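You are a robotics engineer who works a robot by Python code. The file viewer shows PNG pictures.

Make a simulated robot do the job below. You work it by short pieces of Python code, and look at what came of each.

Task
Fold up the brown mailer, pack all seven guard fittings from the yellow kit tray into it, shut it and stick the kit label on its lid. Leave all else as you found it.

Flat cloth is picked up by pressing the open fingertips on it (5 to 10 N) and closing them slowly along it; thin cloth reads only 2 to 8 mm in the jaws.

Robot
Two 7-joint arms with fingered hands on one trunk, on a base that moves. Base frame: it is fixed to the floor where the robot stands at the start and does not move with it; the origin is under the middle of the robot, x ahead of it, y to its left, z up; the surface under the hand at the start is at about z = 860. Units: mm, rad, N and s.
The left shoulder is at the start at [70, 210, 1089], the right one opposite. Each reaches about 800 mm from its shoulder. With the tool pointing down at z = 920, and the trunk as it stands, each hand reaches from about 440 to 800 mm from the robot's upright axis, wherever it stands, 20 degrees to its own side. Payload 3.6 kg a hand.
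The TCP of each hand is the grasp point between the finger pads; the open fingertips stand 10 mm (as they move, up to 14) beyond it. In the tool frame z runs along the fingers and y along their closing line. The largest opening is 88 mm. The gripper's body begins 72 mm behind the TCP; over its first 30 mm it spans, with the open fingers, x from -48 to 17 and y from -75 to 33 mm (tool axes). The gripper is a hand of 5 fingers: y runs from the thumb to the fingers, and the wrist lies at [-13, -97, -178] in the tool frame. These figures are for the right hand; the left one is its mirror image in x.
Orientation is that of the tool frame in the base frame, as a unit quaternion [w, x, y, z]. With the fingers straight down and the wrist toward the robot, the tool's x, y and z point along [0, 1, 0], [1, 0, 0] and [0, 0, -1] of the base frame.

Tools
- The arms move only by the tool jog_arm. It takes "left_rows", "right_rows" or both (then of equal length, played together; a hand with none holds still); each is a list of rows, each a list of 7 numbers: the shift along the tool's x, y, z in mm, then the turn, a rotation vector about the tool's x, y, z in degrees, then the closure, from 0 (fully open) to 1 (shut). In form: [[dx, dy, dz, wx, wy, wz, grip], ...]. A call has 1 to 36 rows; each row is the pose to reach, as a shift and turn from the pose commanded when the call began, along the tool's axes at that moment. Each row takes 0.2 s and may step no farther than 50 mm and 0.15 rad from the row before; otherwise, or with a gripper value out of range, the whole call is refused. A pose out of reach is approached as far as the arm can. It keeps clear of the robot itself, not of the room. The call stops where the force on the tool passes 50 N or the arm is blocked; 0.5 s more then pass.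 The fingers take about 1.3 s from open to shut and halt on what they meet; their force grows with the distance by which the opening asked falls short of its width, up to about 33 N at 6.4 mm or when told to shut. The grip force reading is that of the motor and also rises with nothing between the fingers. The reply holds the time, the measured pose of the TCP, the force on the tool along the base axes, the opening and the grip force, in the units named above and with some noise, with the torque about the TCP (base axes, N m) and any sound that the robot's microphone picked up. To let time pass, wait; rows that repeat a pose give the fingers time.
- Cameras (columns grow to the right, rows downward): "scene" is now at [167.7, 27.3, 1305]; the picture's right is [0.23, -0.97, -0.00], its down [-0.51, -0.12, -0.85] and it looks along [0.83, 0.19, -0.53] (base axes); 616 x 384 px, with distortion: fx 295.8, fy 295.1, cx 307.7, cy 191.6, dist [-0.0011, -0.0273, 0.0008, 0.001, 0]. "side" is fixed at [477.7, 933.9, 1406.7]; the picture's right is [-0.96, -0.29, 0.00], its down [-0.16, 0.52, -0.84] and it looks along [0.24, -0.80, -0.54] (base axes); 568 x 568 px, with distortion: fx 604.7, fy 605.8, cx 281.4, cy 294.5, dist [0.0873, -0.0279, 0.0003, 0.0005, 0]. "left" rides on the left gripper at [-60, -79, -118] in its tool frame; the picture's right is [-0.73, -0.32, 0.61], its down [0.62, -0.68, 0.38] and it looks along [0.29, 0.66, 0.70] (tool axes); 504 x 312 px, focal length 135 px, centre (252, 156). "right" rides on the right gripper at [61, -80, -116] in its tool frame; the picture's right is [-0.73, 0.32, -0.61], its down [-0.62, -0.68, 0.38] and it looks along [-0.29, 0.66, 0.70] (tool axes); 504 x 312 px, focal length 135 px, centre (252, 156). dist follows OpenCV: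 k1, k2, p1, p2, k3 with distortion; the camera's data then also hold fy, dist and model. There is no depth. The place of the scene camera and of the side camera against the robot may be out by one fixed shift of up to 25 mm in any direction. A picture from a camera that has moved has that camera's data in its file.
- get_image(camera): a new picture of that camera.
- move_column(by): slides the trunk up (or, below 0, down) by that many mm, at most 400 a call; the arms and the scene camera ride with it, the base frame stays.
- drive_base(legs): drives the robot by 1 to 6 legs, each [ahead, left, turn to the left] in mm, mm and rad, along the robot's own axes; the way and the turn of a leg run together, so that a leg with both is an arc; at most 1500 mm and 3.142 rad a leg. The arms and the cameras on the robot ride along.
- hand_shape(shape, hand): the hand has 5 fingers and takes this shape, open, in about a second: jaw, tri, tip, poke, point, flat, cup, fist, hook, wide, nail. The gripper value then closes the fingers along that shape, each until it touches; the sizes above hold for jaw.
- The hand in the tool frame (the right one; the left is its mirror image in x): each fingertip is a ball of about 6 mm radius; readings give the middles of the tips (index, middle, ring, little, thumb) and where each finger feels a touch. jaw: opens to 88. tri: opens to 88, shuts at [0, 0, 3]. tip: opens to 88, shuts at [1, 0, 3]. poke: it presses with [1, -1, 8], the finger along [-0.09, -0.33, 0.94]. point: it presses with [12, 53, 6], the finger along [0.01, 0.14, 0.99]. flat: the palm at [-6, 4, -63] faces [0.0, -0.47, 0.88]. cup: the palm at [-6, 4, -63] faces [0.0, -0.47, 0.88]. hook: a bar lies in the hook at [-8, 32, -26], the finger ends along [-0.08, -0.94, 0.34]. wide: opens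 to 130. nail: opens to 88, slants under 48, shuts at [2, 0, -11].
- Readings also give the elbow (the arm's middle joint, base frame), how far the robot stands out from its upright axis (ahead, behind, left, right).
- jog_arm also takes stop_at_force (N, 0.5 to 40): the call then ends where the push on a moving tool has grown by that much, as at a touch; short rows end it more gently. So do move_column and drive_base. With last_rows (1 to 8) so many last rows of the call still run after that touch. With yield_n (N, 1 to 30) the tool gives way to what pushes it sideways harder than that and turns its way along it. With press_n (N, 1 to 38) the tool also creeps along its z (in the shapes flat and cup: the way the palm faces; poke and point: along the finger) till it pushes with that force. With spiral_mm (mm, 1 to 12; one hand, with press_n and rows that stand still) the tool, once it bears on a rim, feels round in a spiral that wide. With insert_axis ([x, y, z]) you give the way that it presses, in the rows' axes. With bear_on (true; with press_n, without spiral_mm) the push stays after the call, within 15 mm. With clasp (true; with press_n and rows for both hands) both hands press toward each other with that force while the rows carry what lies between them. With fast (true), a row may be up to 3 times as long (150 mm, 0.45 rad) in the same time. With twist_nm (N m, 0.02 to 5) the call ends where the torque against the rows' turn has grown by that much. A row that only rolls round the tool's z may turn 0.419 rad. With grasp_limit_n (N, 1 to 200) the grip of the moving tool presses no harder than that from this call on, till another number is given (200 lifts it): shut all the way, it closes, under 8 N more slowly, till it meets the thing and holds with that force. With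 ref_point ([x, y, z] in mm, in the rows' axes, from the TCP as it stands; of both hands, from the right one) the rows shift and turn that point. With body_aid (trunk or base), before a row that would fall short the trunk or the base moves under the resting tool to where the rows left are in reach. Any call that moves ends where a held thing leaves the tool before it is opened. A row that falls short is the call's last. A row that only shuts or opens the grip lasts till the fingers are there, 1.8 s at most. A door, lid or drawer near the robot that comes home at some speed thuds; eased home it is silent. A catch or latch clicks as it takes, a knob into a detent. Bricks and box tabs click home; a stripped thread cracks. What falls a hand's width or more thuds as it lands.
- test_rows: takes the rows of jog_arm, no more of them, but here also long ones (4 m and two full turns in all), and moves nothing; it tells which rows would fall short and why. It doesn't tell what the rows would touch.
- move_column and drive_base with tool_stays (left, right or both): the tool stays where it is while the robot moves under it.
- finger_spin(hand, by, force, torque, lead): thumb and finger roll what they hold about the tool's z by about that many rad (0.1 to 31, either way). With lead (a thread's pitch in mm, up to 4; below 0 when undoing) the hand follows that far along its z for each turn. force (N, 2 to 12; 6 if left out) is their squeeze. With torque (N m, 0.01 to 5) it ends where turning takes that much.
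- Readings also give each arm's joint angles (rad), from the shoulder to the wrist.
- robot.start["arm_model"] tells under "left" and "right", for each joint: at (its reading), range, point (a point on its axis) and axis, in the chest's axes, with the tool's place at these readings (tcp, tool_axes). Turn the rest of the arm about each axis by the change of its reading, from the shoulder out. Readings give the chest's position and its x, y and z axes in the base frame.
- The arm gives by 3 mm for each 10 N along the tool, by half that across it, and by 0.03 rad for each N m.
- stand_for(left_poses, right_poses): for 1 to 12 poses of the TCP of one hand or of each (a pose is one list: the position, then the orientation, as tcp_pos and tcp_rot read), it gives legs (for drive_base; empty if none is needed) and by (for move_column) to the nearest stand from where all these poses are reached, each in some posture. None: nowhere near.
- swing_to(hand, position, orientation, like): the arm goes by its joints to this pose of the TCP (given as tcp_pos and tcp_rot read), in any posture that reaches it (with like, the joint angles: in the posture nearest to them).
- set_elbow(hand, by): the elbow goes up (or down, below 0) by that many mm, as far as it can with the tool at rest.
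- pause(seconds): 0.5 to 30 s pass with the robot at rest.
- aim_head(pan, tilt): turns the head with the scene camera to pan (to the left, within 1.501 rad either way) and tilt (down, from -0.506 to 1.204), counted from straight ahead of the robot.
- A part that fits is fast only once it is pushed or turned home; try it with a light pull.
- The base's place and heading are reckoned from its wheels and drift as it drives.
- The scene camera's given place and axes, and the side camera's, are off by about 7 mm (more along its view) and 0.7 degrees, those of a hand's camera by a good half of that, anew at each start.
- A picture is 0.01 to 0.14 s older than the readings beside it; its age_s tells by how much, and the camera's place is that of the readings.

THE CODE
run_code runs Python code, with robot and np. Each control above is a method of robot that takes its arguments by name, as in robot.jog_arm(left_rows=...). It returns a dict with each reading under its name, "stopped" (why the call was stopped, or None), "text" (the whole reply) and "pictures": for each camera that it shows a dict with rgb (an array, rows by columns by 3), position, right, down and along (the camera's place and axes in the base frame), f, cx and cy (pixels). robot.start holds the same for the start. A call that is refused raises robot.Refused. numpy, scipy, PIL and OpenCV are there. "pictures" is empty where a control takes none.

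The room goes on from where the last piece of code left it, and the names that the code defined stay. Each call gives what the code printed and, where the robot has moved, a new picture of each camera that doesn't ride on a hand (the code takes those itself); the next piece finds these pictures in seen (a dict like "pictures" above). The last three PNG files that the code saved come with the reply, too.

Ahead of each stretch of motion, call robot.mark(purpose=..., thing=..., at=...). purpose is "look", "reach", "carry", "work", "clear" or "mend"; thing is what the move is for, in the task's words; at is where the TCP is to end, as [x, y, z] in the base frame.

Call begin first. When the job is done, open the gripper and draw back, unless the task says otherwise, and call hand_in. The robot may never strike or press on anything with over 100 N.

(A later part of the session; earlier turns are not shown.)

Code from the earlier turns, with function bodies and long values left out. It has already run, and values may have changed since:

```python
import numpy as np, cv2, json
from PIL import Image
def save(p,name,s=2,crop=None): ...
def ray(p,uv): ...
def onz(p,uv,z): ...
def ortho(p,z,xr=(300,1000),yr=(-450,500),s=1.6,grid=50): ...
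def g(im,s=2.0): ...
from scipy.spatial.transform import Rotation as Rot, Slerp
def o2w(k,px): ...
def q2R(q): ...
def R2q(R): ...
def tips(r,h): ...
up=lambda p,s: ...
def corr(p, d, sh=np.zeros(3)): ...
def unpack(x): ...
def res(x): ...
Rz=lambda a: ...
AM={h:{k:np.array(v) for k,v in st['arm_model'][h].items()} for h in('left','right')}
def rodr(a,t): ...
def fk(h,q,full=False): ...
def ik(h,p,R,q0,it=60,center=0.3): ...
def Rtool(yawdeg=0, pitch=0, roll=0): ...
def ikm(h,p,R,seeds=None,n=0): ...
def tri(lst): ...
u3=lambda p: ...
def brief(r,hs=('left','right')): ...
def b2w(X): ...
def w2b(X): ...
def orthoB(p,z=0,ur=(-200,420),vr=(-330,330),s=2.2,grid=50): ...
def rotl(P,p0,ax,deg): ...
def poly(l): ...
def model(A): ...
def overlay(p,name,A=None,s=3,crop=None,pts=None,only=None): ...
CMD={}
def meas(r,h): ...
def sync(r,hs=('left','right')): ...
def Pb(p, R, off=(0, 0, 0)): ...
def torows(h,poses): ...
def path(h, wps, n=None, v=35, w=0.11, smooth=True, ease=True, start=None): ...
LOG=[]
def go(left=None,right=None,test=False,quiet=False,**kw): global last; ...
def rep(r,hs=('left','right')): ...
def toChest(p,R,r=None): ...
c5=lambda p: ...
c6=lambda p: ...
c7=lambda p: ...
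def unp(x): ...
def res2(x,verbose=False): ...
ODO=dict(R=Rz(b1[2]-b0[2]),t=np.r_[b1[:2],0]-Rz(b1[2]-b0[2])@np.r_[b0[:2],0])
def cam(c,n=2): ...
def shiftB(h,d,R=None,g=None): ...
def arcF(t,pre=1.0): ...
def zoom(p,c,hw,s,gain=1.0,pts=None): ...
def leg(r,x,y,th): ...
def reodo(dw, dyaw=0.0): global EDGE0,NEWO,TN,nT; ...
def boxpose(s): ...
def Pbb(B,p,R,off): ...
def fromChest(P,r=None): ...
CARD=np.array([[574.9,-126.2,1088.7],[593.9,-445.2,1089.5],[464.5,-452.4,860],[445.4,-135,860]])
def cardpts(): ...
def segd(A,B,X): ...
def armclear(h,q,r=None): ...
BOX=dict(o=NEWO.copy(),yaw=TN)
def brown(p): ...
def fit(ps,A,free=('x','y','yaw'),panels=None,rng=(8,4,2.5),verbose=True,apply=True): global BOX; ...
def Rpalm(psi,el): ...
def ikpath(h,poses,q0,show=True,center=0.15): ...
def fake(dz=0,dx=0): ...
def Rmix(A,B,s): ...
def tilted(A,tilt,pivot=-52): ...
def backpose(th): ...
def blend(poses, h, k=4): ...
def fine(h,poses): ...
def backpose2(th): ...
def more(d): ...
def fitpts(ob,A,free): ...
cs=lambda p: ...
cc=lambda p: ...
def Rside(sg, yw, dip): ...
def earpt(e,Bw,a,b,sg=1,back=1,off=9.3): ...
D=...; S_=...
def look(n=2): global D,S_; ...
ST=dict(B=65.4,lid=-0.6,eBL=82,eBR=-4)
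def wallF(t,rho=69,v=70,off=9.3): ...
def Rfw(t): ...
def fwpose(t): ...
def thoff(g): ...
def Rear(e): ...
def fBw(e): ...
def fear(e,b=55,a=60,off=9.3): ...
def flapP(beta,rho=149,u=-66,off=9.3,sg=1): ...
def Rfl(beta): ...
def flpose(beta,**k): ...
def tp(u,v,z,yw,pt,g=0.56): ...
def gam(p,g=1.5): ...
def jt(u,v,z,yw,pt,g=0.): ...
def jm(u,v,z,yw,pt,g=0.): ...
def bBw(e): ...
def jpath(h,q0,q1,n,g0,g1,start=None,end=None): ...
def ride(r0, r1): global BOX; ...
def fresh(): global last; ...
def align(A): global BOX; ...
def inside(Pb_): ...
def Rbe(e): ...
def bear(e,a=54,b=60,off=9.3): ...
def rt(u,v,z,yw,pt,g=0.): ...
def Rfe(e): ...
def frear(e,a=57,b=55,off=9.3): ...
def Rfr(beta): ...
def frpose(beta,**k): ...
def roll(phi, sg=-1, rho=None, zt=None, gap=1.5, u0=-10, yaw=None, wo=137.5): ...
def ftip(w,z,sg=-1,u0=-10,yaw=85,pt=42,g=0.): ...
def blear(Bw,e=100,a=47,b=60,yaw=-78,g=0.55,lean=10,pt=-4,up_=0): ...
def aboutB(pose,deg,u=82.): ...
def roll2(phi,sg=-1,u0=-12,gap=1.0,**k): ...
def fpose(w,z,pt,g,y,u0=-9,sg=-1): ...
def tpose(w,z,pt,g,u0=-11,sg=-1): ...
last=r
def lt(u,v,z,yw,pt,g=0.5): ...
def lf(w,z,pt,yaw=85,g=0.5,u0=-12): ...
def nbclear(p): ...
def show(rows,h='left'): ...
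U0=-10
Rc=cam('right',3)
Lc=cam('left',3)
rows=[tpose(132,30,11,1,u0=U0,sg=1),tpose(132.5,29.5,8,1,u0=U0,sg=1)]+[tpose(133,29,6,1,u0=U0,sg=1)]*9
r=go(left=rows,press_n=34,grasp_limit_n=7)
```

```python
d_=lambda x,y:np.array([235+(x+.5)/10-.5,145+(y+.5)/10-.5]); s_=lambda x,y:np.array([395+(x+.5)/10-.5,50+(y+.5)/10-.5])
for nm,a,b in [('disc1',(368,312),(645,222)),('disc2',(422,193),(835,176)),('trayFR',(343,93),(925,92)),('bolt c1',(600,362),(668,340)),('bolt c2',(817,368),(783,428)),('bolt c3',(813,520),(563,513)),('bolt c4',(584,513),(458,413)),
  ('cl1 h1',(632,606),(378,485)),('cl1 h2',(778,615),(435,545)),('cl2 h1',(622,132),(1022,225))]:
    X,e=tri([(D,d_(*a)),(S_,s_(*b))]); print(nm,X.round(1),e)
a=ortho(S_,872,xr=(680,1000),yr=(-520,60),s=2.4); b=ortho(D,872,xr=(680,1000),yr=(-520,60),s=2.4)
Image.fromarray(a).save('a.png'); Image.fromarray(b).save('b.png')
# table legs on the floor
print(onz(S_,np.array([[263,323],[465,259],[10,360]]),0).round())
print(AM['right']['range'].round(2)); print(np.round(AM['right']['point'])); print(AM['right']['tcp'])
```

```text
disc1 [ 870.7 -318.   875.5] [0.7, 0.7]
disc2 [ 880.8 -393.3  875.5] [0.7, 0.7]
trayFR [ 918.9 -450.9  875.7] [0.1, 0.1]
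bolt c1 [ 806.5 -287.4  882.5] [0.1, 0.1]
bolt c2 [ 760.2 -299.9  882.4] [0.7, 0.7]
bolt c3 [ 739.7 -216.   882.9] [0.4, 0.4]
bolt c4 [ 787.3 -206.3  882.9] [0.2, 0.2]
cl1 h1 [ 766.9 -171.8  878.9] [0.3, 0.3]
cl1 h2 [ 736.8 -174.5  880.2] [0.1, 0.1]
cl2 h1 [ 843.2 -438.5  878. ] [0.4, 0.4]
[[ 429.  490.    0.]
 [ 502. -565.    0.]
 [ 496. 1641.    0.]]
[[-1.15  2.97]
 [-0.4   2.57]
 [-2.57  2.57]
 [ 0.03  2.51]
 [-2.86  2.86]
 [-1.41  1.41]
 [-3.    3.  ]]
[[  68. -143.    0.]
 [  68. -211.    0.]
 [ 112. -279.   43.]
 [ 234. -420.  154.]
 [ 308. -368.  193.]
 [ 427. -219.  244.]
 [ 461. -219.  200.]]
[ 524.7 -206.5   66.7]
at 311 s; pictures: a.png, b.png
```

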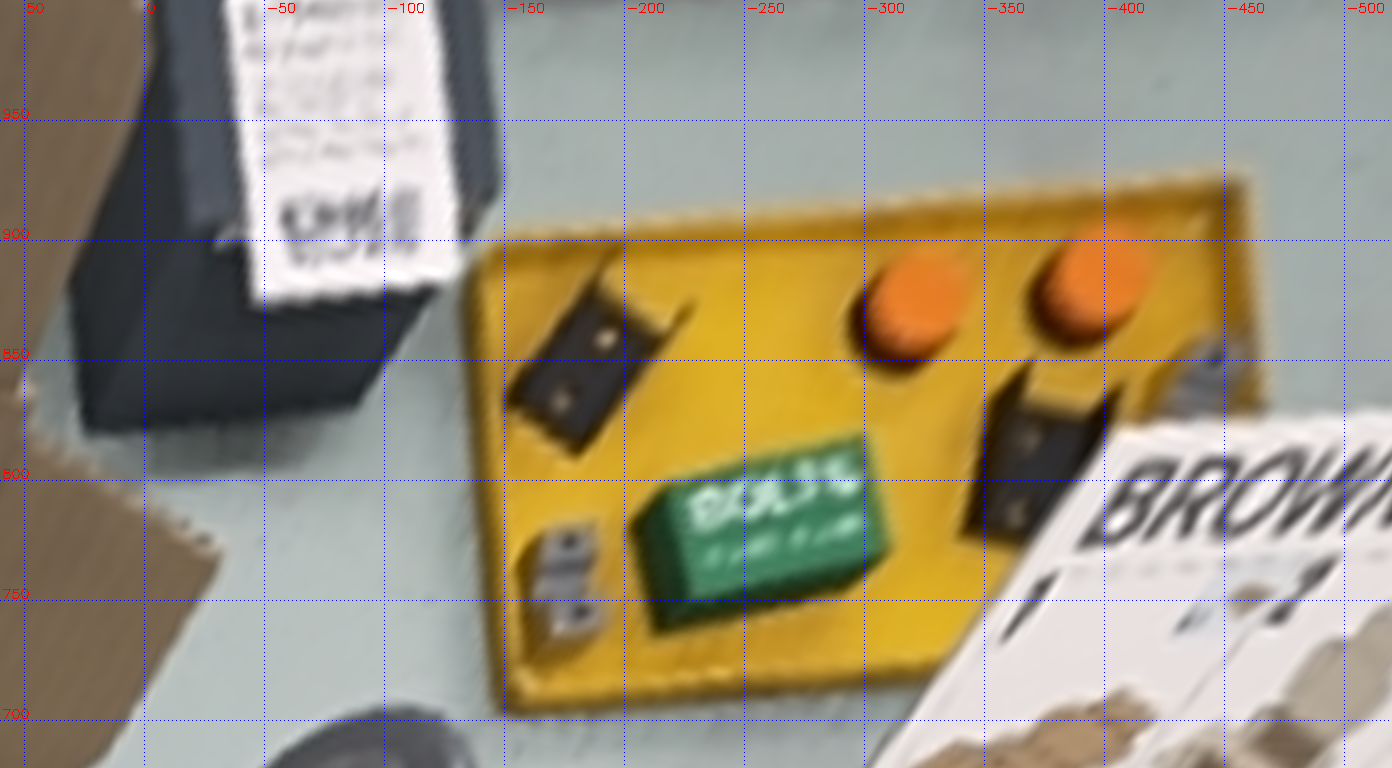

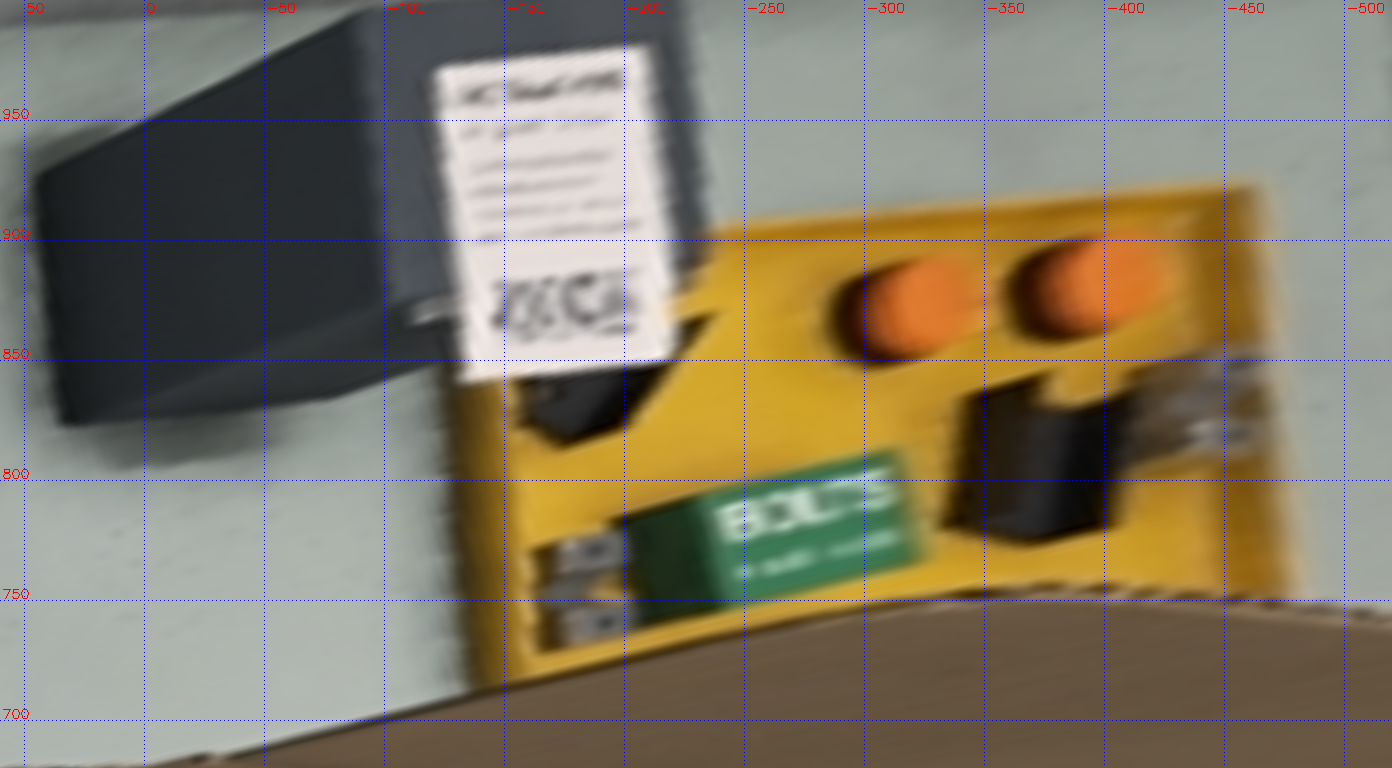

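```python
u3=lambda x,y:np.array([(x+.5)/3-.5,(y+.5)/3-.5])
x0,y0,h0=last['robot x, y, heading']
def inrob(X): return (Rz(-h0)@(X-[x0,y0,0])).round()
for a,b in (((120,378),(1315,372)),((360,335),(1315,372))):
    X,e=tri([(Rc,u3(*a)),(Lc,u3(*b))]); print(inrob(X),e)
for z in (100,150,200,250):
    print(z,[inrob(onz(Rc,u3(*a)[None],z)[0])[:2].tolist() for a in ((120,378),(360,335),(35,295),(490,440),(170,570))])
# swivel angle in the log
def swivel(h,q):
    p,R,P,A=fk(h,q,True); s,e,w=P[1],P[3],P[5]; n=(w-s)/np.linalg.norm(w-s)
    d=np.array([0,0,-1.]); d=d-n*(d@n); d/=np.linalg.norm(d); o=np.cross(n,d)*(1 if h=='left' else -1)
    v=e-s; return np.degrees(np.arctan2(v@o,v@d)),np.linalg.norm(w-s)
for x in LOG[::2]:
    print(x['time_s'],*[ (h[0],np.round(swivel(h,x[h+'_joint angles'])).tolist(),np.round(x[h+'_joint angles'],1).tolist()) for h in ('left','right')])
print(robot.start['text'][:1500])
```

```text
[ -56. -121.  245.] [1.2, 1.2]
[106.   7. 506.] [12.7, 12.7]
100 [[-157.0, -105.0], [-159.0, 181.0], [-303.0, -107.0], [135.0, 235.0], [126.0, -201.0]]
150 [[-123.0, -111.0], [-124.0, 159.0], [-260.0, -113.0], [153.0, 210.0], [144.0, -201.0]]
200 [[-88.0, -116.0], [-89.0, 138.0], [-217.0, -118.0], [171.0, 185.0], [163.0, -201.0]]
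250 [[-54.0, -122.0], [-55.0, 116.0], [-175.0, -123.0], [189.0, 161.0], [181.0, -201.0]]
17.3 ('l', [2.0, 314.0], [-0.3, 0.3, -0.7, 2.2, -0.4, -1.2, 0.6]) ('r', [112.0, 439.0], [1.4, 0.5, -2.1, 1.7, -2.5, 0.5, -2.0])
21.3 ('l', [1.0, 338.0], [-0.3, 0.2, -0.7, 2.1, -0.4, -1.2, 0.6]) ('r', [111.0, 448.0], [1.4, 0.5, -2.1, 1.7, -2.6, 0.5, -2.0])
25.0 ('l', [3.0, 342.0], [-0.2, 0.2, -0.7, 2.1, -0.4, -1.2, 0.6]) ('r', [111.0, 447.0], [1.4, 0.5, -2.1, 1.7, -2.6, 0.5, -2.0])
30.0 ('l', [-6.0, 348.0], [-0.6, 0.3, -0.5, 2.1, -0.9, -0.5, 1.0]) ('r', [111.0, 447.0], [1.4, 0.5, -2.1, 1.7, -2.6, 0.5, -2.0])
34.1 ('l', [-6.0, 346.0], [-0.6, 0.3, -0.5, 2.1, -0.9, -0.5, 1.0]) ('r', [116.0, 457.0], [1.5, 0.5, -2.2, 1.6, -2.3, 0.4, -2.2])
40.0 ('l', [54.0, 356.0], [0.3, 0.7, -0.6, 2.1, 0.4, -1.4, 0.8]) ('r', [113.0, 439.0], [1.6, 0.7, -2.1, 1.7, -2.1, 0.7, -2.2])
59.5 ('l', [64.0, 421.0], [0.4, 0.8, -0.8, 1.8, 0.5, -1.1, 0.8]) ('r', [95.0, 418.0], [1.1, 0.9, -1.7, 1.8, 0.5, -1.0, 1.4])
74.5 ('l', [63.0, 551.0], [0.8, 0.8, -0.7, 1.0, 2.2, -1.1, 1.7]) ('r', [115.0, 299.0], [1.7, 0.3, -2.3, 2.3, 0.5, -1.3, 2.2])
80.7 ('l', [56.0, 572.0], [0.9, 0.5, -0.8, 0.8, 2.1, -1.0, 1.7]) ('r', [120.0, 375.0], [1.7, 0.3, -2.2, 2.0, 0.7, -1.0, 1.9])
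85.7 ('l', [55.0, 573.0], [0.9, 0.5, -0.8, 0.8, 2.1, -1.0, 1.6]) ('r', [120.0, 379.0], [1.7, 0.3, -2.2, 2.0, 0.7, -1.0, 1.9])
92.2 ('l', [44.0, 447.0], [0.3, 0.6, -0.3, 1.7, 2.1, -1.0, -0.1]) ('r', [120.0, 381.0], [1.7, 0.3, -2.2, 2.0, 0.7, -1.0, 1.9])
98.7 ('l', [41.0, 541.0], [0.6, 0.5, -0.5, 1.1, 2.2, -1.2, 0.6]) ('r', [120.0, 380.0], [1.7, 0.3, -2.2, 2.0, 0.7, -1.0, 1.9])
105.8 ('l', [43.0, 541.0], [0.6, 0.5, -0.5, 1.1, 2.2, -1.1, 0.6]) ('r', [107.0, 331.0], [1.4, 0.7, -2.2, 2.2, -0.1, -0.9, 1.7])
108.5 ('l', [43.0, 542.0], [0.6, 0.5, -0.5, 1.1, 2.2, -1.1, 0.6]) ('r', [106.0, 339.0], [1.3, 0.7, -2.2, 2.1, -0.2, -0.9, 1.7])
114.5 ('l', [45.0, 412.0], [-0.0, 0.6, -0.2, 1.8, 2.1, -1.0, -0.5]) ('r', [106.0, 338.0], [1.3, 0.7, -2.2, 2.1, -0.2, -0.9, 1.7])
127.0 ('l', [49.0, 376.0], [0.1, 0.7, -0.5, 2.0, 1.1, -0.4, 0.9]) ('r', [105.0, 337.0], [1.3, 0.7, -2.2, 2.1, -0.2, -0.9, 1.7])
154.7 ('l', [2.0, 364.0], [-0.3, 0.4, -0.8, 2.0, -1.0, -0.8, 1.2]) ('r', [138.0, 486.0], [1.6, 0.3, -2.5, 1.5, 0.1, 0.2, 1.4])
157.4 ('l', [2.0, 364.0], [-0.3, 0.4, -0.8, 2.0, -1.0, -0.8, 1.2]) ('r', [138.0, 492.0], [1.6, 0.3, -2.5, 1.4, 0.1, 0.2, 1.4])
163.2 ('l', [25.0, 374.0], [0.2, 0.3, -0.7, 2.0, -0.0, -1.3, 0.6]) ('r', [138.0, 493.0], [1.6, 0.3, -2.5, 1.4, 0.1, 0.2, 1.4])
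170.2 ('l', [37.0, 320.0], [0.2, 0.5, -0.8, 2.2, 0.0, -1.1, 0.6]) ('r', [138.0, 493.0], [1.6, 0.3, -2.5, 1.4, 0.1, 0.2, 1.4])
177.3 ('l', [88.0, 300.0], [0.7, 1.2, -1.2, 2.3, 0.8, -0.3, 0.3]) ('r', [138.0, 493.0], [1.6, 0.3, -2.5, 1.4, 0.1, 0.2, 1.4])
180.7 ('l', [83.0, 365.0], [1.1, 0.8, -1.6, 2.0, 1.1, -0.8, 0.1]) ('r', [138.0, 492.0], [1.6, 0.3, -2.5, 1.4, 0.1, 0.2, 1.4])
187.9 ('l', [99.0, 400.0], [1.4, 0.4, -2.0, 1.9, 1.0, -1.1, 1.4]) ('r', [138.0, 494.0], [1.6, 0.3, -2.5, 1.4, 0.1, 0.2, 1.4])
193.3 ('l', [109.0, 337.0], [1.5, 0.3, -2.2, 2.1, 0.6, -1.4, 2.2]) ('r', [138.0, 493.0], [1.6, 0.3, -2.5, 1.4, 0.1, 0.2, 1.4])
202.0 ('l', [109.0, 337.0], [1.5, 0.3, -2.2, 2.1, 0.6, -1.4, 2.3]) ('r', [107.0, 376.0], [1.4, 1.1, -2.0, 2.0, 0.2, -0.6, 1.5])
207.9 ('l', [109.0, 339.0], [1.5, 0.3, -2.2, 2.1, 0.5, -1.4, 2.2]) ('r', [106.0, 432.0], [1.4, 0.6, -2.0, 1.7, 0.6, -0.7, 1.2])
213.9 ('l', [109.0, 337.0], [1.5, 0.3, -2.2, 2.1, 0.6, -1.4, 2.2]) ('r', [101.0, 371.0], [1.3, 0.8, -2.0, 2.0, 0.1, -0.4, 1.2])
224.0 ('l', [109.0, 338.0], [1.5, 0.3, -2.2, 2.1, 0.5, -1.4, 2.2]) ('r', [93.0, 385.0], [1.2, 0.9, -1.7, 1.9, -1.5, 0.6, 2.5])
230.5 ('l', [109.0, 337.0], [1.5, 0.3, -2.2, 2.1, 0.5, -1.4, 2.3]) ('r', [82.0, 523.0], [0.8, 0.8, -1.2, 1.2, -0.5, 1.2, 1.2])
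233.1 ('l', [109.0, 338.0], [1.5, 0.3, -2.2, 2.1, 0.5, -1.4, 2.2]) ('r', [82.0, 528.0], [0.9, 0.7, -1.3, 1.2, -0.6, 1.2, 1.3])
245.9 ('l', [120.0, 418.0], [1.6, 0.7, -2.3, 1.8, 1.2, -0.3, 0.1]) ('r', [84.0, 528.0], [0.9, 0.7, -1.3, 1.2, -0.5, 1.2, 1.3])
254.5 ('l', [98.0, 371.0], [1.1, 0.9, -1.9, 2.0, 0.2, -0.6, 0.5]) ('r', [84.0, 538.0], [0.9, 0.7, -1.3, 1.1, -0.6, 1.2, 1.3])
269.7 ('l', [97.0, 370.0], [1.1, 0.9, -1.9, 2.0, 0.2, -0.6, 0.5]) ('r', [92.0, 510.0], [1.1, 0.7, -1.6, 1.3, -1.0, 1.0, 1.6])
278.2 ('l', [97.0, 370.0], [1.1, 0.9, -1.9, 2.0, 0.2, -0.6, 0.5]) ('r', [88.0, 536.0], [1.0, 0.6, -1.5, 1.1, -0.8, 1.1, 1.4])
284.6 ('l', [103.0, 323.0], [1.4, 1.1, -2.0, 2.2, 0.7, -0.5, 0.3]) ('r', [93.0, 511.0], [1.1, 0.6, -1.6, 1.3, -1.0, 1.0, 1.6])
287.9 ('l', [103.0, 325.0], [1.4, 1.1, -2.0, 2.2, 0.7, -0.5, 0.3]) ('r', [92.0, 522.0], [1.1, 0.6, -1.6, 1.2, -1.0, 1.0, 1.6])
295.3 ('l', [63.0, 414.0], [-0.6, 0.6, 0.3, 1.8, 2.1, -0.8, -1.6]) ('r', [93.0, 521.0], [1.1, 0.6, -1.6, 1.2, -1.0, 1.0, 1.6])
300.8 ('l', [52.0, 461.0], [0.3, 0.6, -0.5, 1.6, 1.6, -1.1, -1.3]) ('r', [93.0, 521.0], [1.1, 0.6, -1.6, 1.2, -1.0, 1.0, 1.6])
304.9 ('l', [54.0, 453.0], [0.3, 0.7, -0.6, 1.6, 1.6, -1.1, -1.2]) ('r', [93.0, 517.0], [1.1, 0.6, -1.6, 1.3, -1.0, 1.0, 1.6])
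308.6 ('l', [56.0, 447.0], [0.3, 0.7, -0.6, 1.7, 1.5, -1.1, -1.2]) ('r', [93.0, 517.0], [1.1, 0.6, -1.6, 1.3, -1.0, 1.0, 1.6])
time_s: 0.0
left_tcp_pos: [456.3, 319.3, 1095.5]
left_tcp_rot: [0.001, 0.707, 0.707, 0.0]
left_contact_force: [-0.2, 0.2, -0.3]
left_torque: [-0.02, -0.05, 0.01]
left_width: 87.8
left_grasp_force: 0.0
left_shape: jaw
left_fingertips: [[-4.5, 49.0, 3.0], [9.2, 50.1, 3.5], [23.4, 50.4, -0.1], [35.5, 47.6, -16.0], [0.8, -49.8, 0.7]]
left_joint angles: [-0.049, 2.054, 0.41, 2.044, 1.765, -1.11, 0.688]
left_elbow: [103.1, 474.9, 1241.2]
right_tcp_pos: [529.3, -205.0, 1153.5]
right_tcp_rot: [-0.002, 0.707, 0.707, 0.0]
right_contact_force: [0.4, -0.1, 0.6]
right_torque: [-0.01, -0.01, 0.01]
right_width: 87.6
right_grasp_force: 0.1
right_shape: jaw
right_fingertips: [[5.1, 48.9, 2.3], [-9.3, 50.0, 2.6], [-23.7, 50.4, 0.4], [-35.7, 48.5, -16.5], [0.0, -49.6, 0.9]]
right_joint angles: [2.344, 0.838, -1.813, 1.719, -1.508, 1.412, -2.274]
right_elbow: [234.3, -418.9, 1238.5]
trunk travel left (down, up): [-625.0, 315.0]
robot x, y, heading: [0.6, 0.3, -0.001]
stands out: [594.0, 267.0, 555.0, 491.0]
chest position: [3.2, -0.1, 1089.3]
chest axes: [[1.0, 0.0, -0.0022], [0.0, 1.0, -0.0004], [0.0022, 0.0004, 1.0]]
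head pan, tilt: [0.229, 0.553]
at 311 s; pictures: none, as the robot has not moved
```

```python
from scipy.spatial import cKDTree
def stand(x,y,h,z): return {'chest position':[x,y,z],'chest axes':Rz(h).T.tolist()}
def swv(h,P):
    s,e,w=P[1],P[3],P[5]; n=(w-s)/np.linalg.norm(w-s)
    d=np.array([0,0,-1.]); d=d-n*(d@n); d/=np.linalg.norm(d); o=np.cross(n,d)*(1 if h=='left' else -1); v=e-s
    return np.arctan2(v@o,v@d)
def iks(h,p,R,sw,q0,st,it=30):
    p,R=toChest(p,R,st); q=np.array(q0,float); lo,hi=AM[h]['range'].T
    for i in range(it):
        pp,Rr,P,A=fk(h,q,True)
        e=np.r_[(p-pp)/300,Rot.from_matrix(R@Rr.T).as_rotvec()]; J=np.vstack([np.cross(A,pp-P).T/300,A.T])
        nv=np.linalg.svd(J)[2][-1]; s0=swv(h,P); ds=(swv(h,fk(h,q+1e-4*nv,True)[2])-s0)/1e-4
        es=np.radians(sw)-s0
        dq=J.T@np.linalg.solve(J@J.T+1e-4*np.eye(6),e)+nv*np.clip(es*ds/(ds*ds+1e-3),-.3,.3)
        dq*=min(1,0.4/(np.abs(dq).max()+1e-9)); q=np.clip(q+dq,lo-0.3,hi+0.3)
        if np.abs(e).max()<1e-3 and abs(es)<0.01: break
    pp,Rr,P,A=fk(h,q,True)
    return q,np.linalg.norm(p-pp)+300*Rot.from_matrix(R@Rr.T).magnitude(),np.minimum(q-lo,hi-q).min(),fromChest(P,st)
def fillpoly(Pn,step=12):
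    c=Pn.mean(0); out=[]
    for a,b in zip(Pn,np.roll(Pn,-1,0)):
        n=int(max(np.linalg.norm(a-b),1)/step)+1; m=int(max(np.linalg.norm(a-c),np.linalg.norm(b-c))/step)+1
        for s in np.linspace(0,1,n+1):
            for t in np.linspace(0,1,m+1): out.append((a*(1-s)+b*s)*(1-t)+c*t)
    out=np.array(out); _,i=np.unique(np.round(out/ (step*0.6)),axis=0,return_index=True); return out[i]
def boxcloud(A,keys,step=12):
    M=model(A); return np.vstack([fillpoly(M[k],step) for k in keys])
LIDC=boxcloud(ST,('lid','tuck','dL','dR','B')); WALLC=boxcloud(ST,('F','iL','iR','oL','oR'))
def cardcloud():
    c=CARD@ODO['R'].T+ODO['t']; back=np.array([c[0],c[1],c[1]*[1,1,0]+[35,0,860],c[0]*[1,1,0]+[35,0,860]])
    return np.vstack([cardpts(),fillpoly(back,20)])
CARDC=cardcloud(); print(CARD@ODO['R'].T+ODO['t'])
def spheres(h,p,R,P,g=0.4):
    m=np.array([1 if h=='right' else -1,1,1]); out=[]
    for a,b,r,n in((P[1],P[3],58,6),(P[3],P[5],50,8)):
        for s in np.linspace(0,1,n): out.append((*(a*(1-s)+b*s),r))
    L=[(-13,-97,-178,48),(-13,-75,-140,40),(-13,-52,-110,38),(-15,-25,-90,36),(-15,8,-75,33),(61,-80,-116,25),(30,-90,-140,15),(-14,28,-45,26),(0,-35,-50,20),(-2,50-44*g,-10,13),(0,-50+44*g,-10,12)]
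    for x in L: out.append((*(p+R@(np.array(x[:3])*m)),x[3]))
    return np.array(out)
def clr(S,tree): d,_=tree.query(S[:,:3]); x=d-S[:,3]; return x.min(),int(x.argmin())
TC=cKDTree(CARDC)
IT={'clamp1':((752,-173),5),'bolts':((773,-252),13.5),'br1':((838,-180),58),'br2':((803,-362),78),'disc1':((871,-318),0),'disc2':((881,-393),0),'clamp2':((828,-438),5)}
q0=[1.4,0.7,-2.0,1.7,0.8,-0.9,0.9]
def evalstand(st,bx,sw=110,show=False):
    TL=cKDTree(LIDC@Rz(bx[2]).T+[bx[0],bx[1],863]); worst=[]
    poses=[(k,np.array([*v[0],872.]),Rtool(v[1])) for k,v in IT.items()]
    for k,(u,v,yw) in {'b1':(25,-60,0),'b2':(25,70,0),'b3':(-28,85,0),'b4':(-28,-60,0),'b5':(0,0,90)}.items():
        poses.append((k,Rz(bx[2])@[u,v,10.]+[bx[0],bx[1],863],Rtool(yw+np.degrees(bx[2]))))
    poses.append(('via',np.array([700,-60,1000.]),Rtool(20)))
    for k,p,R in poses:
        q,e,m,P=iks('right',p,R,sw,q0,st); S=spheres('right',p,R,P); c=clr(S,TC); l=clr(S,TL); d=np.linalg.norm(P[5]-P[1])
        worst.append((e,m,c[0],l[0],d))
        if show: print(k,q.round(2),round(e,1),'m',round(m,2),'card',np.round(c),'lid',np.round(l),'d',round(d))
    W=np.array(worst); return W[:,0].max().round(1),W[:,1].min().round(2),W[:,2].min().round(),W[:7,3].min().round(),W[:,4].max().round(),W[:,4].min().round()
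for z in (1293,1350):
  for (x,y,h) in ((270,50,0.3),(250,50,0.3),(280,30,0.35),(260,20,0.35),(240,0,0.4)):
    bx=(x+465*np.cos(h+0.05),y+465*np.sin(h+0.05),h+0.05)
    print(z,x,y,h,np.round(bx,2),evalstand(stand(x,y,h,z),bx))
evalstand(stand(270,50,0.3,1293),(707,209,0.35),show=True)
```

```text
[[ 570.72 -126.3  1088.7 ]
 [ 589.97 -445.29 1089.5 ]
 [ 460.58 -452.59  860.  ]
 [ 441.23 -135.21  860.  ]]
1293 270 50 0.3 [706.81 209.45   0.35] (np.float64(0.1), np.float64(0.02), np.float64(-11.0), np.float64(219.0), np.float64(570.0), np.float64(247.0))
1293 250 50 0.3 [686.81 209.45   0.35] (np.float64(0.0), np.float64(0.09), np.float64(-12.0), np.float64(221.0), np.float64(585.0), np.float64(264.0))
1293 280 30 0.35 [708.29 211.08   0.4 ] (np.float64(0.1), np.float64(-0.03), np.float64(-9.0), np.float64(228.0), np.float64(550.0), np.float64(232.0))
1293 260 20 0.35 [688.29 201.08   0.4 ] (np.float64(0.0), np.float64(0.04), np.float64(-9.0), np.float64(219.0), np.float64(558.0), np.float64(251.0))
1293 240 0 0.4 [658.71 202.26   0.45] (np.float64(0.0), np.float64(0.09), np.float64(-7.0), np.float64(218.0), np.float64(559.0), np.float64(264.0))
1350 270 50 0.3 [706.81 209.45   0.35] (np.float64(0.1), np.float64(-0.0), np.float64(-2.0), np.float64(219.0), np.float64(597.0), np.float64(278.0))
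1350 250 50 0.3 [686.81 209.45   0.35] (np.float64(44.9), np.float64(0.12), np.float64(-4.0), np.float64(221.0), np.float64(601.0), np.float64(294.0))
1350 280 30 0.35 [708.29 211.08   0.4 ] (np.float64(0.1), np.float64(0.09), np.float64(-1.0), np.float64(228.0), np.float64(577.0), np.float64(265.0))
1350 260 20 0.35 [688.29 201.08   0.4 ] (np.float64(7.5), np.float64(-0.3), np.float64(-0.0), np.float64(219.0), np.float64(585.0), np.float64(282.0))
1350 240 0 0.4 [658.71 202.26   0.45] (np.float64(27.7), np.float64(-0.3), np.float64(1.0), np.float64(218.0), np.float64(587.0), np.float64(293.0))
clamp1 [ 0.62  1.37 -1.42  2.05  0.18 -0.81  1.57] 0.0 m 0.47 card [-7. 10.] lid [234.  19.] d 361
bolts [-0.4   1.4  -0.3   1.85  0.49 -0.46  0.99] 0.0 m 0.66 card [-11.  10.] lid [298.  19.] d 406
br1 [ 0.95  1.24 -1.57  1.44 -1.06  0.46  2.16] 0.0 m 0.84 card [50.  8.] lid [219.  18.] d 488
br2 [ 0.58  1.24 -1.1   0.83  2.41 -1.15 -1.92] 0.0 m 0.26 card [25.  8.] lid [386.  21.] d 570
disc1 [ 0.58  1.34 -1.18  1.42  0.86 -0.42  0.85] 0.0 m 0.99 card [30.  9.] lid [301.  19.] d 491
disc2 [ 0.46  1.32 -1.02  1.15  1.46 -0.35  0.15] 0.1 m 1.07 card [27.  9.] lid [373.  19.] d 533
clamp2 [-0.25  1.34 -0.3   1.19  1.83 -0.36 -0.39] 0.0 m 0.91 card [-0. 10.] lid [435.  19.] d 528
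b1 [ 1.39  0.33 -2.17  1.7   0.5  -1.04  1.91] 0.0 m 0.37 card [106.   3.] lid [ 4. 21.] d 438
b2 [ 1.37 -0.08 -2.17  1.4   0.7  -1.08  1.93] 0.0 m 0.32 card [119.   3.] lid [ 4. 21.] d 495
b3 [ 1.39 -0.13 -2.21  1.54  0.68 -1.19  2.08] 0.0 m 0.22 card [125.   3.] lid [57. 21.] d 470
b4 [ 1.4   0.34 -2.23  1.89  0.42 -1.17  2.05] 0.0 m 0.24 card [98.  9.] lid [57. 21.] d 398
b5 [ 1.36  0.31 -2.08  1.38  2.11 -0.47 -0.98] 0.0 m 0.48 card [100.   4.] lid [23. 13.] d 499
via [ 1.89  1.23 -2.46  2.49  0.43 -1.05  1.6 ] 0.0 m 0.02 card [46. 15.] lid [148.  21.] d 247
at 311 s; pictures: none, as the robot has not moved
```

```python
st=stand(255,50,0.3,1330); bx=(692,209,0.35)
TL=cKDTree(LIDC@Rz(bx[2]).T+[bx[0],bx[1],863])
def tryp(h,k,yw,pt,rl,sw,q0_=q0,st_=None):
    p=np.array([*IT[k][0],872.]); R=Rtool(yw,pt,rl)
    q,e,m,P=iks(h,p,R,sw,q0_,st_ or st); S=spheres(h,p,R,P)
    print(h[0],k,yw,pt,rl,'sw',sw,q.round(2),'e',round(e,1),'m',round(m,2),'card',np.round(clr(S,TC)),'lid',np.round(clr(S,TL)),'d',round(np.linalg.norm(P[5]-P[1])),'elb',P[3].round())
for k,yw in (('clamp1',5),('bolts',13.5),('clamp2',5)):
    for sw in (110,135,160):
        for pt in (0,-8): tryp('right',k,yw,pt,0,sw)
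for sw in (110,135): 
    tryp('right','clamp1',95,0,0,sw); tryp('right','clamp2',95,0,0,sw);tryp('right','clamp1',-85,0,0,sw)
    tryp('right','bolts',193.5,0,0,sw,[0.6,1.2,-1.1,1.2,2.4,-1.1,-2.5])
print()
for k,yw in (('clamp1',5),('bolts',13.5),('br1',-122),('br1',58),('disc1',-40),('disc2',-45),('br2',-102),('clamp2',5)):
    for sw in (70,110): tryp('left',k,yw,0,0,sw,[1.2,0.7,-1.8,1.4,1.0,-0.8,0.3])
```

```text
r clamp1 5 0 0 sw 110 [ 0.61  1.28 -1.45  1.89  0.13 -0.75  1.6 ] e 0.0 m 0.62 card [-4. 11.] lid [224.  19.] d 397 elb [ 533. -383. 1236.]
r clamp1 5 -8 0 sw 110 [ 0.79  1.26 -1.58  1.85  0.43 -0.74  1.4 ] e 0.0 m 0.67 card [19. 10.] lid [211.  19.] d 407 elb [ 548. -376. 1245.]
r clamp1 5 0 0 sw 135 [ 1.49  1.12 -2.55  1.89 -0.02 -0.73  2.14] e 0.0 m 0.02 card [21. 11.] lid [224.  19.] d 397 elb [ 601. -345. 1295.]
r clamp1 5 -8 0 sw 135 [ 1.57  1.08 -2.58  1.85  0.27 -0.61  1.94] e 0.0 m -0.02 card [45. 11.] lid [211.  19.] d 407 elb [ 610. -337. 1306.]
r clamp1 5 0 0 sw 160 [ 2.01  0.44 -2.87  2.23 -0.44 -0.95  3.25] e 521.0 m -0.3 card [27. 14.] lid [198.  13.] d 315 elb [ 672. -169. 1426.]
r clamp1 5 -8 0 sw 160 [ 2.08  0.4  -2.87  2.23 -0.5  -0.76  3.3 ] e 546.6 m -0.3 card [54. 14.] lid [193.  13.] d 316 elb [ 666. -161. 1445.]
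r bolts 13.5 0 0 sw 110 [ 0.01  1.33 -0.74  1.7   0.45 -0.4   1.01] e 0.0 m 0.82 card [-6. 10.] lid [290.  19.] d 439 elb [ 490. -405. 1237.]
r bolts 13.5 -8 0 sw 110 [ 0.31  1.34 -1.01  1.66  0.79 -0.5   0.76] e 0.1 m 0.86 card [15. 10.] lid [278.  19.] d 447 elb [ 510. -398. 1244.]
r bolts 13.5 0 0 sw 135 [ 1.42  1.32 -2.43  1.7  -0.15 -0.35  1.95] e 0.0 m 0.14 card [21. 11.] lid [290.  19.] d 439 elb [ 554. -384. 1295.]
r bolts 13.5 -8 0 sw 135 [ 1.54  1.27 -2.51  1.66  0.42 -0.3   1.46] e 0.0 m 0.06 card [46. 11.] lid [278.  19.] d 447 elb [ 570. -374. 1303.]
r bolts 13.5 0 0 sw 160 [ 2.16  1.63 -2.87  1.92  0.19 -0.42  1.42] e 129.9 m -0.3 card [33. 12.] lid [290.  19.] d 391 elb [ 480. -422. 1302.]
r bolts 13.5 -8 0 sw 160 [ 3.27  1.41 -2.87  2.81 -0.25 -0.17  1.82] e 1179.4 m -0.3 card [73. 14.] lid [278.  19.] d 156 elb [ 491. -413. 1390.]
r clamp2 5 0 0 sw 110 [ 0.15  1.25 -0.71  0.97 -1.1   0.35  2.51] e 0.0 m 0.49 card [ 7. 10.] lid [432.  19.] d 556 elb [ 504. -392. 1219.]
r clamp2 5 -8 0 sw 110 [ 0.39  1.23 -0.93  0.89  1.93 -0.5  -0.49] e 0.0 m 0.85 card [25.  9.] lid [427.  19.] d 565 elb [ 525. -382. 1223.]
r clamp2 5 0 0 sw 135 [ 0.82  1.32 -1.74  0.97 -0.13  0.22  1.9 ] e 0.0 m 0.83 card [27. 10.] lid [432.  19.] d 556 elb [ 537. -387. 1255.]
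r clamp2 5 -8 0 sw 135 [ 0.96  1.27 -1.87  0.89 -0.56  0.36  2.36] e 0.0 m 0.64 card [49. 10.] lid [427.  19.] d 565 elb [ 554. -376. 1255.]
r clamp2 5 0 0 sw 160 [ 1.35  1.2  -2.64  0.97  0.96  0.31  1.17] e 0.0 m -0.07 card [46. 10.] lid [432.  19.] d 556 elb [ 575. -365. 1278.]
r clamp2 5 -8 0 sw 160 [ 2.41  1.72 -2.86  1.23 -1.16  0.42  2.73] e 184.6 m -0.29 card [70. 11.] lid [427.  19.] d 522 elb [ 468. -424. 1284.]
r clamp1 95 0 0 sw 110 [ 0.8   1.18 -1.47  1.37 -0.9   0.8   1.44] e 0.0 m 0.61 card [46.  9.] lid [212.  21.] d 500 elb [ 563. -360. 1232.]
r clamp2 95 0 0 sw 110 [ 0.79  1.08 -1.5   0.42  2.63 -1.47 -2.29] e 124.2 m -0.06 card [45.  8.] lid [441.   4.] d 597 elb [ 574. -341. 1212.]
r clamp1 -85 0 0 sw 110 [ 1.18  0.87 -1.97  1.64  0.96 -1.52  2.82] e 0.0 m -0.1 card [72.  9.] lid [125.  13.] d 451 elb [ 634. -281. 1237.]
r bolts 193.5 0 0 sw 110 [ 1.06  0.84 -1.71  0.89  1.7  -1.6  -3.04] e 0.0 m -0.18 card [79.  5.] lid [231.  13.] d 564 elb [ 630. -274. 1217.]
r clamp1 95 0 0 sw 135 [ 1.4   1.08 -2.36  1.37 -0.3   0.64  1.09] e 0.0 m 0.2 card [78. 19.] lid [212.  21.] d 500 elb [ 608. -335. 1282.]
r clamp2 95 0 0 sw 135 [ 0.79  0.85 -2.81 -0.    0.87  1.71  0.57] e 173.3 m -0.3 card [12.  7.] lid [405.   5.] d 598 elb [ 573. -306. 1163.]
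r clamp1 -85 0 0 sw 135 [ 1.52  0.68 -2.52  1.64  1.22 -1.23  2.97] e 0.0 m 0.03 card [97. 11.] lid [125.  13.] d 451 elb [ 672. -229. 1294.]
r bolts 193.5 0 0 sw 135 [ 1.3   0.77 -2.28  0.89  2.1  -1.42 -3.1 ] e 0.0 m -0.1 card [111.  21.] lid [231.  13.] d 564 elb [ 653. -253. 1249.]

l clamp1 5 0 0 sw 70 [ 0.76 -0.7  -1.87  0.18  0.43 -0.94  1.38] e 216.8 m -0.3 card [26. 14.] lid [166.  13.] d 601 elb [ 460.  104. 1168.]
l clamp1 5 0 0 sw 110 [ 0.86 -0.7  -2.42  0.19  1.03 -0.94  1.44] e 261.7 m -0.3 card [26. 14.] lid [144.  13.] d 601 elb [ 467.  113. 1169.]
l bolts 13.5 0 0 sw 70 [ 0.78 -0.7  -1.84  0.16  0.39 -1.14  1.52] e 379.8 m -0.3 card [42. 14.] lid [153.  13.] d 601 elb [ 463.  104. 1172.]
l bolts 13.5 0 0 sw 110 [ 0.77 -0.7  -2.83  0.2   1.3  -1.19  1.55] e 480.7 m -0.3 card [42. 14.] lid [172.  13.] d 601 elb [ 452.  116. 1148.]
l br1 -122 0 0 sw 70 [ 0.96 -0.51 -1.63  0.49  1.92 -1.19 -1.53] e 277.2 m -0.11 card [131.  12.] lid [92. 13.] d 594 elb [ 507.  165. 1183.]
l br1 -122 0 0 sw 110 [ 1.15 -0.49 -1.91  0.51  2.44 -1.08 -1.61] e 280.7 m -0.09 card [164.  12.] lid [67. 13.] d 593 elb [ 529.  177. 1218.]
l br1 58 0 0 sw 70 [ 0.91 -0.7  -1.74  0.07  0.46 -1.48  1.94] e 380.7 m -0.3 card [117.  11.] lid [97. 13.] d 600 elb [ 482.  110. 1194.]
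l br1 58 0 0 sw 110 [ 1.06 -0.7  -2.14  0.13  1.   -1.47  2.  ] e 362.3 m -0.3 card [135.  11.] lid [80. 13.] d 600 elb [ 497.  118. 1211.]
l disc1 -40 0 0 sw 70 [ 0.88 -0.54 -2.09  0.45  0.96 -0.76  0.68] e 453.5 m -0.14 card [78. 13.] lid [146.  13.] d 596 elb [ 486.  152. 1160.]
l disc1 -40 0 0 sw 110 [ 1.02 -0.58 -2.38  0.48  1.57 -0.68  0.59] e 463.0 m -0.17 card [97. 13.] lid [126.  13.] d 595 elb [ 502.  154. 1183.]
l disc2 -45 0 0 sw 70 [ 0.87 -0.54 -2.07  0.46  0.94 -0.8   0.65] e 554.1 m -0.14 card [74. 13.] lid [150.  13.] d 595 elb [ 484.  152. 1159.]
l disc2 -45 0 0 sw 110 [ 1.01 -0.57 -2.35  0.49  1.53 -0.72  0.58] e 559.0 m -0.17 card [93. 13.] lid [130.  13.] d 594 elb [ 501.  153. 1182.]
l br2 -102 0 0 sw 70 [ 0.79 -0.52 -1.78  0.5   1.69 -0.93 -0.93] e 447.8 m -0.12 card [63. 13.] lid [159.  13.] d 594 elb [ 476.  153. 1148.]
l br2 -102 0 0 sw 110 [ 0.96 -0.52 -1.93  0.58  2.14 -0.81 -1.01] e 397.0 m -0.12 card [81. 13.] lid [141.  13.] d 590 elb [ 501.  161. 1177.]
l clamp2 5 0 0 sw 70 [ 0.73 -0.7  -1.98 -0.03  0.51 -1.17  1.31] e 743.6 m -0.3 card [85. 14.] lid [132.  13.] d 597 elb [ 452.  102. 1161.]
l clamp2 5 0 0 sw 110 [ 0.83 -0.7  -2.31  0.03  0.92 -1.19  1.38] e 718.0 m -0.3 card [85. 14.] lid [110.  13.] d 599 elb [ 465.  110. 1168.]
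at 311 s; pictures: none, as the robot has not moved
```

```python
PK={'clamp1':(5,-3,0),'bolts':(13.5,-7,0),'br1':(58,0,0),'br2':(78,0,0),'disc1':(10,0,0),'disc2':(0,0,0),'clamp2':(5,-3,0)}
SEED={}
def ev2(st,sw=120):
    out=[]
    for k,(yw,pt,rl) in PK.items():
        p=np.array([*IT[k][0],872.]); R=Rtool(yw,pt,rl)
        q,e,m,P=iks('right',p,R,sw,SEED.get(k,q0),st); 
        if e<1: SEED[k]=q
        out.append((clr(spheres('right',p,R,P),TC)[0],np.linalg.norm(P[5]-P[1])+min(e,100),q[2]))
    return np.array(out)
import itertools,time
t0=time.time()
for z,sx,sy in itertools.product((1300,1350,1395),(370,410,450),(-60,-120,-180)):
    h=0.3; x=sx-68*np.cos(h)-211*np.sin(h); y=sy-68*np.sin(h)+211*np.cos(h)
    o=ev2(stand(x,y,h,z)); print(z,sx,sy,'axis',round(x),round(y),'card',o[:,0].round().astype(int),'dmax',o[:,1].max().round(),'q3min',o[:,2].min().round(2))
print(time.time()-t0)
```

```text
1300 370 -60 axis 243 121 card [ 1 14 54 16 35 27 11] dmax 700.0 q3min -2.25
1300 370 -120 axis 243 61 card [10 20 63 29 41 36 17] dmax 599.0 q3min -2.16
1300 370 -180 axis 243 1 card [21 28 72 38 47 42 20] dmax 635.0 q3min -2.28
1300 410 -60 axis 283 121 card [ 3 17 64 25 42 39 17] dmax 645.0 q3min -1.75
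1300 410 -120 axis 283 61 card [14 24 74 41 48 43 21] dmax 582.0 q3min -2.1
1300 410 -180 axis 283 1 card [28 34 86 48 59 51 25] dmax 606.0 q3min -2.3
1300 450 -60 axis 323 121 card [ 8 19 72 45 47 46 23] dmax 585.0 q3min -2.71
1300 450 -120 axis 323 61 card [18 33 83 50 56 49 24] dmax 577.0 q3min -2.76
1300 450 -180 axis 323 1 card [35 38 97 55 66 62 56] dmax 577.0 q3min -2.3
1350 370 -60 axis 243 121 card [ 4 21 63 40 44 25 14] dmax 684.0 q3min -1.7
1350 370 -120 axis 243 61 card [12 26 72 35 49 45 24] dmax 649.0 q3min -1.92
1350 370 -180 axis 243 1 card [23 34 80 46 53 50 26] dmax 635.0 q3min -2.13
1350 410 -60 axis 283 121 card [ 7 24 73 51 51 49 28] dmax 656.0 q3min -1.58
1350 410 -120 axis 283 61 card [17 30 82 51 57 52 29] dmax 595.0 q3min -1.81
1350 410 -180 axis 283 1 card [30 39 93 57 65 56 31] dmax 632.0 q3min -2.13
1350 450 -60 axis 323 121 card [ 8 26 81 50 57 56 33] dmax 644.0 q3min -1.39
1350 450 -120 axis 323 61 card [20 33 91 61 61 59 32] dmax 600.0 q3min -1.67
1350 450 -180 axis 323 1 card [ 35  43 104  63  43  64  57] dmax 600.0 q3min -2.12
1395 370 -60 axis 243 121 card [ 6 26 69 42 33 23 11] dmax 700.0 q3min -2.87
1395 370 -120 axis 243 61 card [15 30 76 37 55 44 19] dmax 700.0 q3min -2.87
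1395 370 -180 axis 243 1 card [24 37 83 49 62 55 33] dmax 657.0 q3min -2.51
1395 410 -60 axis 283 121 card [ 9 28 80 51 60 48 22] dmax 695.0 q3min -1.75
1395 410 -120 axis 283 61 card [19 34 87 53 64 61 37] dmax 663.0 q3min -2.23
1395 410 -180 axis 283 1 card [30 42 97 65 77 81 37] dmax 657.0 q3min -2.03
1395 450 -60 axis 323 121 card [11 30 88 23 66 68 46] dmax 649.0 q3min -2.78
1395 450 -120 axis 323 61 card [22 36 97 71 80 67 40] dmax 627.0 q3min -1.58
1395 450 -180 axis 323 1 card [ 35  45 108  72  80  77  41] dmax 630.0 q3min -2.01
5.013003349304199
at 311 s; pictures: none, as the robot has not moved
```

```python
x0,y0,h0=last['robot x, y, heading']; X1=(260,-25,0.44)
th=X1[2]-h0; Rr=Rz(th)[:2,:2]; c=np.linalg.solve(np.eye(2)-Rr,np.array(X1[:2])-Rr@[x0,y0]); print('centre',c)
DISP=np.array([[x,y,z] for x in np.arange(800,950,12) for y in np.arange(-95,45,12) for z in (880,905,935)],float); TD=cKDTree(DISP)
qr,e,m,P=iks('right',CMD['right'][0],CMD['right'][1],125,last['right_joint angles'],last); print(qr.round(2),e,m,P[3],last['right_elbow'])
ql,e,m,Pl=iks('left',*meas(last,'left'),57,last['left_joint angles'],last)
SR=spheres('right',*CMD['right'],P,1); SL=spheres('left',*meas(last,'left'),Pl,1)
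for s in np.linspace(0,1,9):
    T=lambda X:(X-[*c,0])@Rz(th*s).T+[*c,45]
    a=np.c_[T(SR[:,:3]),SR[:,3]]; b=np.c_[T(SL[:,:3]),SL[:,3]]; W=T(b2w(np.vstack([WALLC,LIDC])))
    print(round(s,2),'R card',np.round(clr(a,TC)),'R disp',np.round(clr(a,TD)),'L xmax',(b[:,0]+b[:,3]).max().round(),'box-disp',TD.query(W)[0].min().round(),'box-card',TC.query(W)[0].min().round(),T(BOX['o'][None])[0].round(),T(np.array([[x0,y0,0]]))[0].round())
PK['br2']=(78,0,12)
print(ev2(stand(*X1,1336)).round(2))
```

```text
centre [710.85 509.71]
[ 1.44  0.48 -2.27  1.22 -0.34  0.77  1.24] 0.0017679486441326809 0.29492685865363644 [ 277.21  -26.81 1238.93] [237.3, -44.7, 1168.7]
0.0 R card [138.  13.] R disp [296.  16.] L xmax 564.0 box-disp 267.0 box-card 220.0 [489. 288. 908.] [ 24. 379.  45.]
0.12 R card [109.  13.] R disp [259.  16.] L xmax 563.0 box-disp 234.0 box-card 208.0 [509. 270. 908.] [ 37. 321.  45.]
0.25 R card [81. 12.] R disp [222.  16.] L xmax 563.0 box-disp 202.0 box-card 206.0 [530. 253. 908.] [ 56. 264.  45.]
0.38 R card [61. 11.] R disp [186.  16.] L xmax 569.0 box-disp 171.0 box-card 213.0 [553. 239. 908.] [ 79. 209.  45.]
0.5 R card [56. 11.] R disp [150.  16.] L xmax 582.0 box-disp 142.0 box-card 213.0 [576. 226. 908.] [107. 157.  45.]
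0.62 R card [66. 10.] R disp [116.  16.] L xmax 596.0 box-disp 117.0 box-card 197.0 [601. 216. 908.] [139. 106.  45.]
0.75 R card [94.  9.] R disp [86. 16.] L xmax 612.0 box-disp 99.0 box-card 184.0 [626. 208. 908.] [176.  59.  45.]
0.88 R card [130.   9.] R disp [56. 22.] L xmax 630.0 box-disp 88.0 box-card 181.0 [653. 202. 908.] [216.  15.  45.]
1.0 R card [159.   3.] R disp [27. 22.] L xmax 649.0 box-disp 74.0 box-card 190.0 [679. 198. 908.] [260. -25.  45.]
[[ 31.39 379.92  -2.06]
 [ 39.66 413.16  -1.37]
 [ 92.7  487.91  -1.83]
 [ 63.92 583.84  -1.29]
 [ 70.42 588.49  -1.49]
 [ 68.31 612.71  -1.3 ]
 [ 30.75 512.35  -0.26]]
at 311 s; pictures: none, as the robot has not moved
```

```python
look(4); fit([D,S_],ST,free=('x','y','yaw','B'),panels=('lid','tuck','dL','dR','F'))
REF=dict(D=D,S=S_,r=last)
X1=(260,-15,0.44)
pl,Rl=meas(last,'left')
robot.mark(purpose='carry',thing='brown mailer',at=[730.,85.,878.])
r=go(left=[(pl+[0,0,d],Rl,1.) for d in (-5,-1,0)],right=[(*CMD['right'],1.)]*3,grasp_limit_n=20)
r=robot.move_column(by=45); last=r; LOG.append(r); sync(r); rep(r,['left','right'])
r=robot.set_elbow(hand='right',by=70); last=r; LOG.append(r); rep(r,['left','right']); print(swivel('right',r['right_joint angles']),r['chest position'])
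look(); save(D,'a.png',s=2)
```

```text
fit {'x': 1.8, 'y': 2.1, 'yaw': -0.0, 'B': 88.7} n [92, 122] mad 0.41
t=312.0 stopped=None
 left_touch: [[-5.5, 7.3, 1.8], [9.1, 6.1, 1.3], [23.4, 7.8, 0.5], [41.3, 13.1, -61.0], [-0.1, -2.1, 2.0]]
 right_touch: [[4.9, 13.3, 1.4], [-8.7, 12.6, 0.9], [-23.0, 9.0, -0.8], [-40.1, 13.5, -59.8], [0.6, 2.8, 0.7]]
 left joints allow a turn about the tool's z of: [2.618, -1.92]
 right joints allow a turn about the tool's z of: [0.698, -1.222]
 left: tcpB=[-11.33 127.17  13.9 ] cmdB=[-12.53 127.15  14.  ] F_B=[-0.3  -1.03 10.6 ] w=10.8 g=19.3
   idx=[-15.82 116.13  13.72] mid=[ -1.82 115.39  13.57] thumb=[-11.37 133.15  12.37] q=[0.361, 0.695, -0.632, 1.649, 1.398, -1.124, -1.063] elb=[292.6, 719.7, 1068.1]
 right: tcpB=[  -9.23 -133.72   15.4 ] cmdB=[  -7.46 -134.02   13.92] F_B=[-0.57  3.66  3.  ] w=13.0 g=20.3
   idx=[ -16.17 -118.67   13.26] mid=[  -2.92 -116.71   14.74] thumb=[ -11.27 -133.5    14.83] q=[1.114, 0.62, -1.63, 1.258, -1.019, 0.965, 1.592] elb=[236.7, -49.8, 1171.2]
t=313.3 stopped=None
 left_touch: [[-6.3, 8.2, 2.2], [9.1, 8.0, 2.0], [22.5, 7.7, -0.3], [41.1, 12.9, -60.1], [-0.4, -1.7, 1.9]]
 right_touch: [[5.1, 12.4, 1.7], [-8.5, 10.8, 1.3], [-23.3, 10.4, -0.9], [-39.6, 14.4, -60.1], [1.4, 3.0, 0.4]]
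 left: tcpB=[-12.65 126.33  54.5 ] cmdB=[-12.65 126.33  54.5 ] F_B=[-0.49 -0.15  1.5 ] w=10.0 g=19.9
   idx=[-18.95 114.64  53.73] mid=[ -3.36 113.87  54.33] thumb=[-12.61 131.14  53.38] q=[0.356, 0.698, -0.637, 1.653, 1.398, -1.117, -1.061] elb=[287.1, 719.6, 1112.1]
 right: tcpB=[  -8.51 -133.95   59.  ] cmdB=[  -8.51 -133.95   59.  ] F_B=[ 0.64  1.67 -1.5 ] w=13.0 g=19.9
   idx=[ -15.45 -118.91   56.8 ] mid=[  -2.19 -116.94   58.25] thumb=[ -10.55 -133.74   58.44] q=[1.115, 0.625, -1.632, 1.269, -1.025, 0.965, 1.6] elb=[233.8, -48.3, 1216.1]
t=314.7 stopped=None
 left_touch: [[-6.8, 8.5, 2.6], [10.5, 6.9, 2.2], [24.3, 6.4, -0.1], [40.8, 12.9, -59.6], [0.3, -2.2, 2.4]]
 right_touch: [[4.8, 13.4, 2.3], [-9.0, 12.0, 1.0], [-23.2, 10.2, -0.7], [-40.2, 13.5, -59.5], [1.9, 3.1, 0.4]]
 left: tcpB=[-12.68 126.63  54.8 ] cmdB=[-12.65 126.33  54.5 ] F_B=[-0.07 -1.31  0.9 ] w=9.3 g=20.4
   idx=[-18.98 114.94  54.03] mid=[ -2.27 115.68  53.86] thumb=[-12.64 131.44  53.68] q=[0.356, 0.696, -0.637, 1.651, 1.4, -1.115, -1.065] elb=[291.3, 717.4, 1112.3]
 right: tcpB=[  -8.35 -133.53   59.  ] cmdB=[  -8.51 -133.95   59.  ] F_B=[ 0.04  1.61 -1.3 ] w=12.9 g=20.1
   idx=[ -15.16 -117.68   58.25] mid=[  -2.04 -117.91   58.99] thumb=[ -10.41 -134.8    58.1 ] q=[1.459, 0.503, -2.274, 1.265, -0.351, 0.749, 1.255] elb=[278.0, -36.3, 1285.3]
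(np.float64(124.75579716769096), np.float64(516.897010548333)) [28.0, 379.1, 1335.8]
at 315 s; pictures: scene, side, a.png
```

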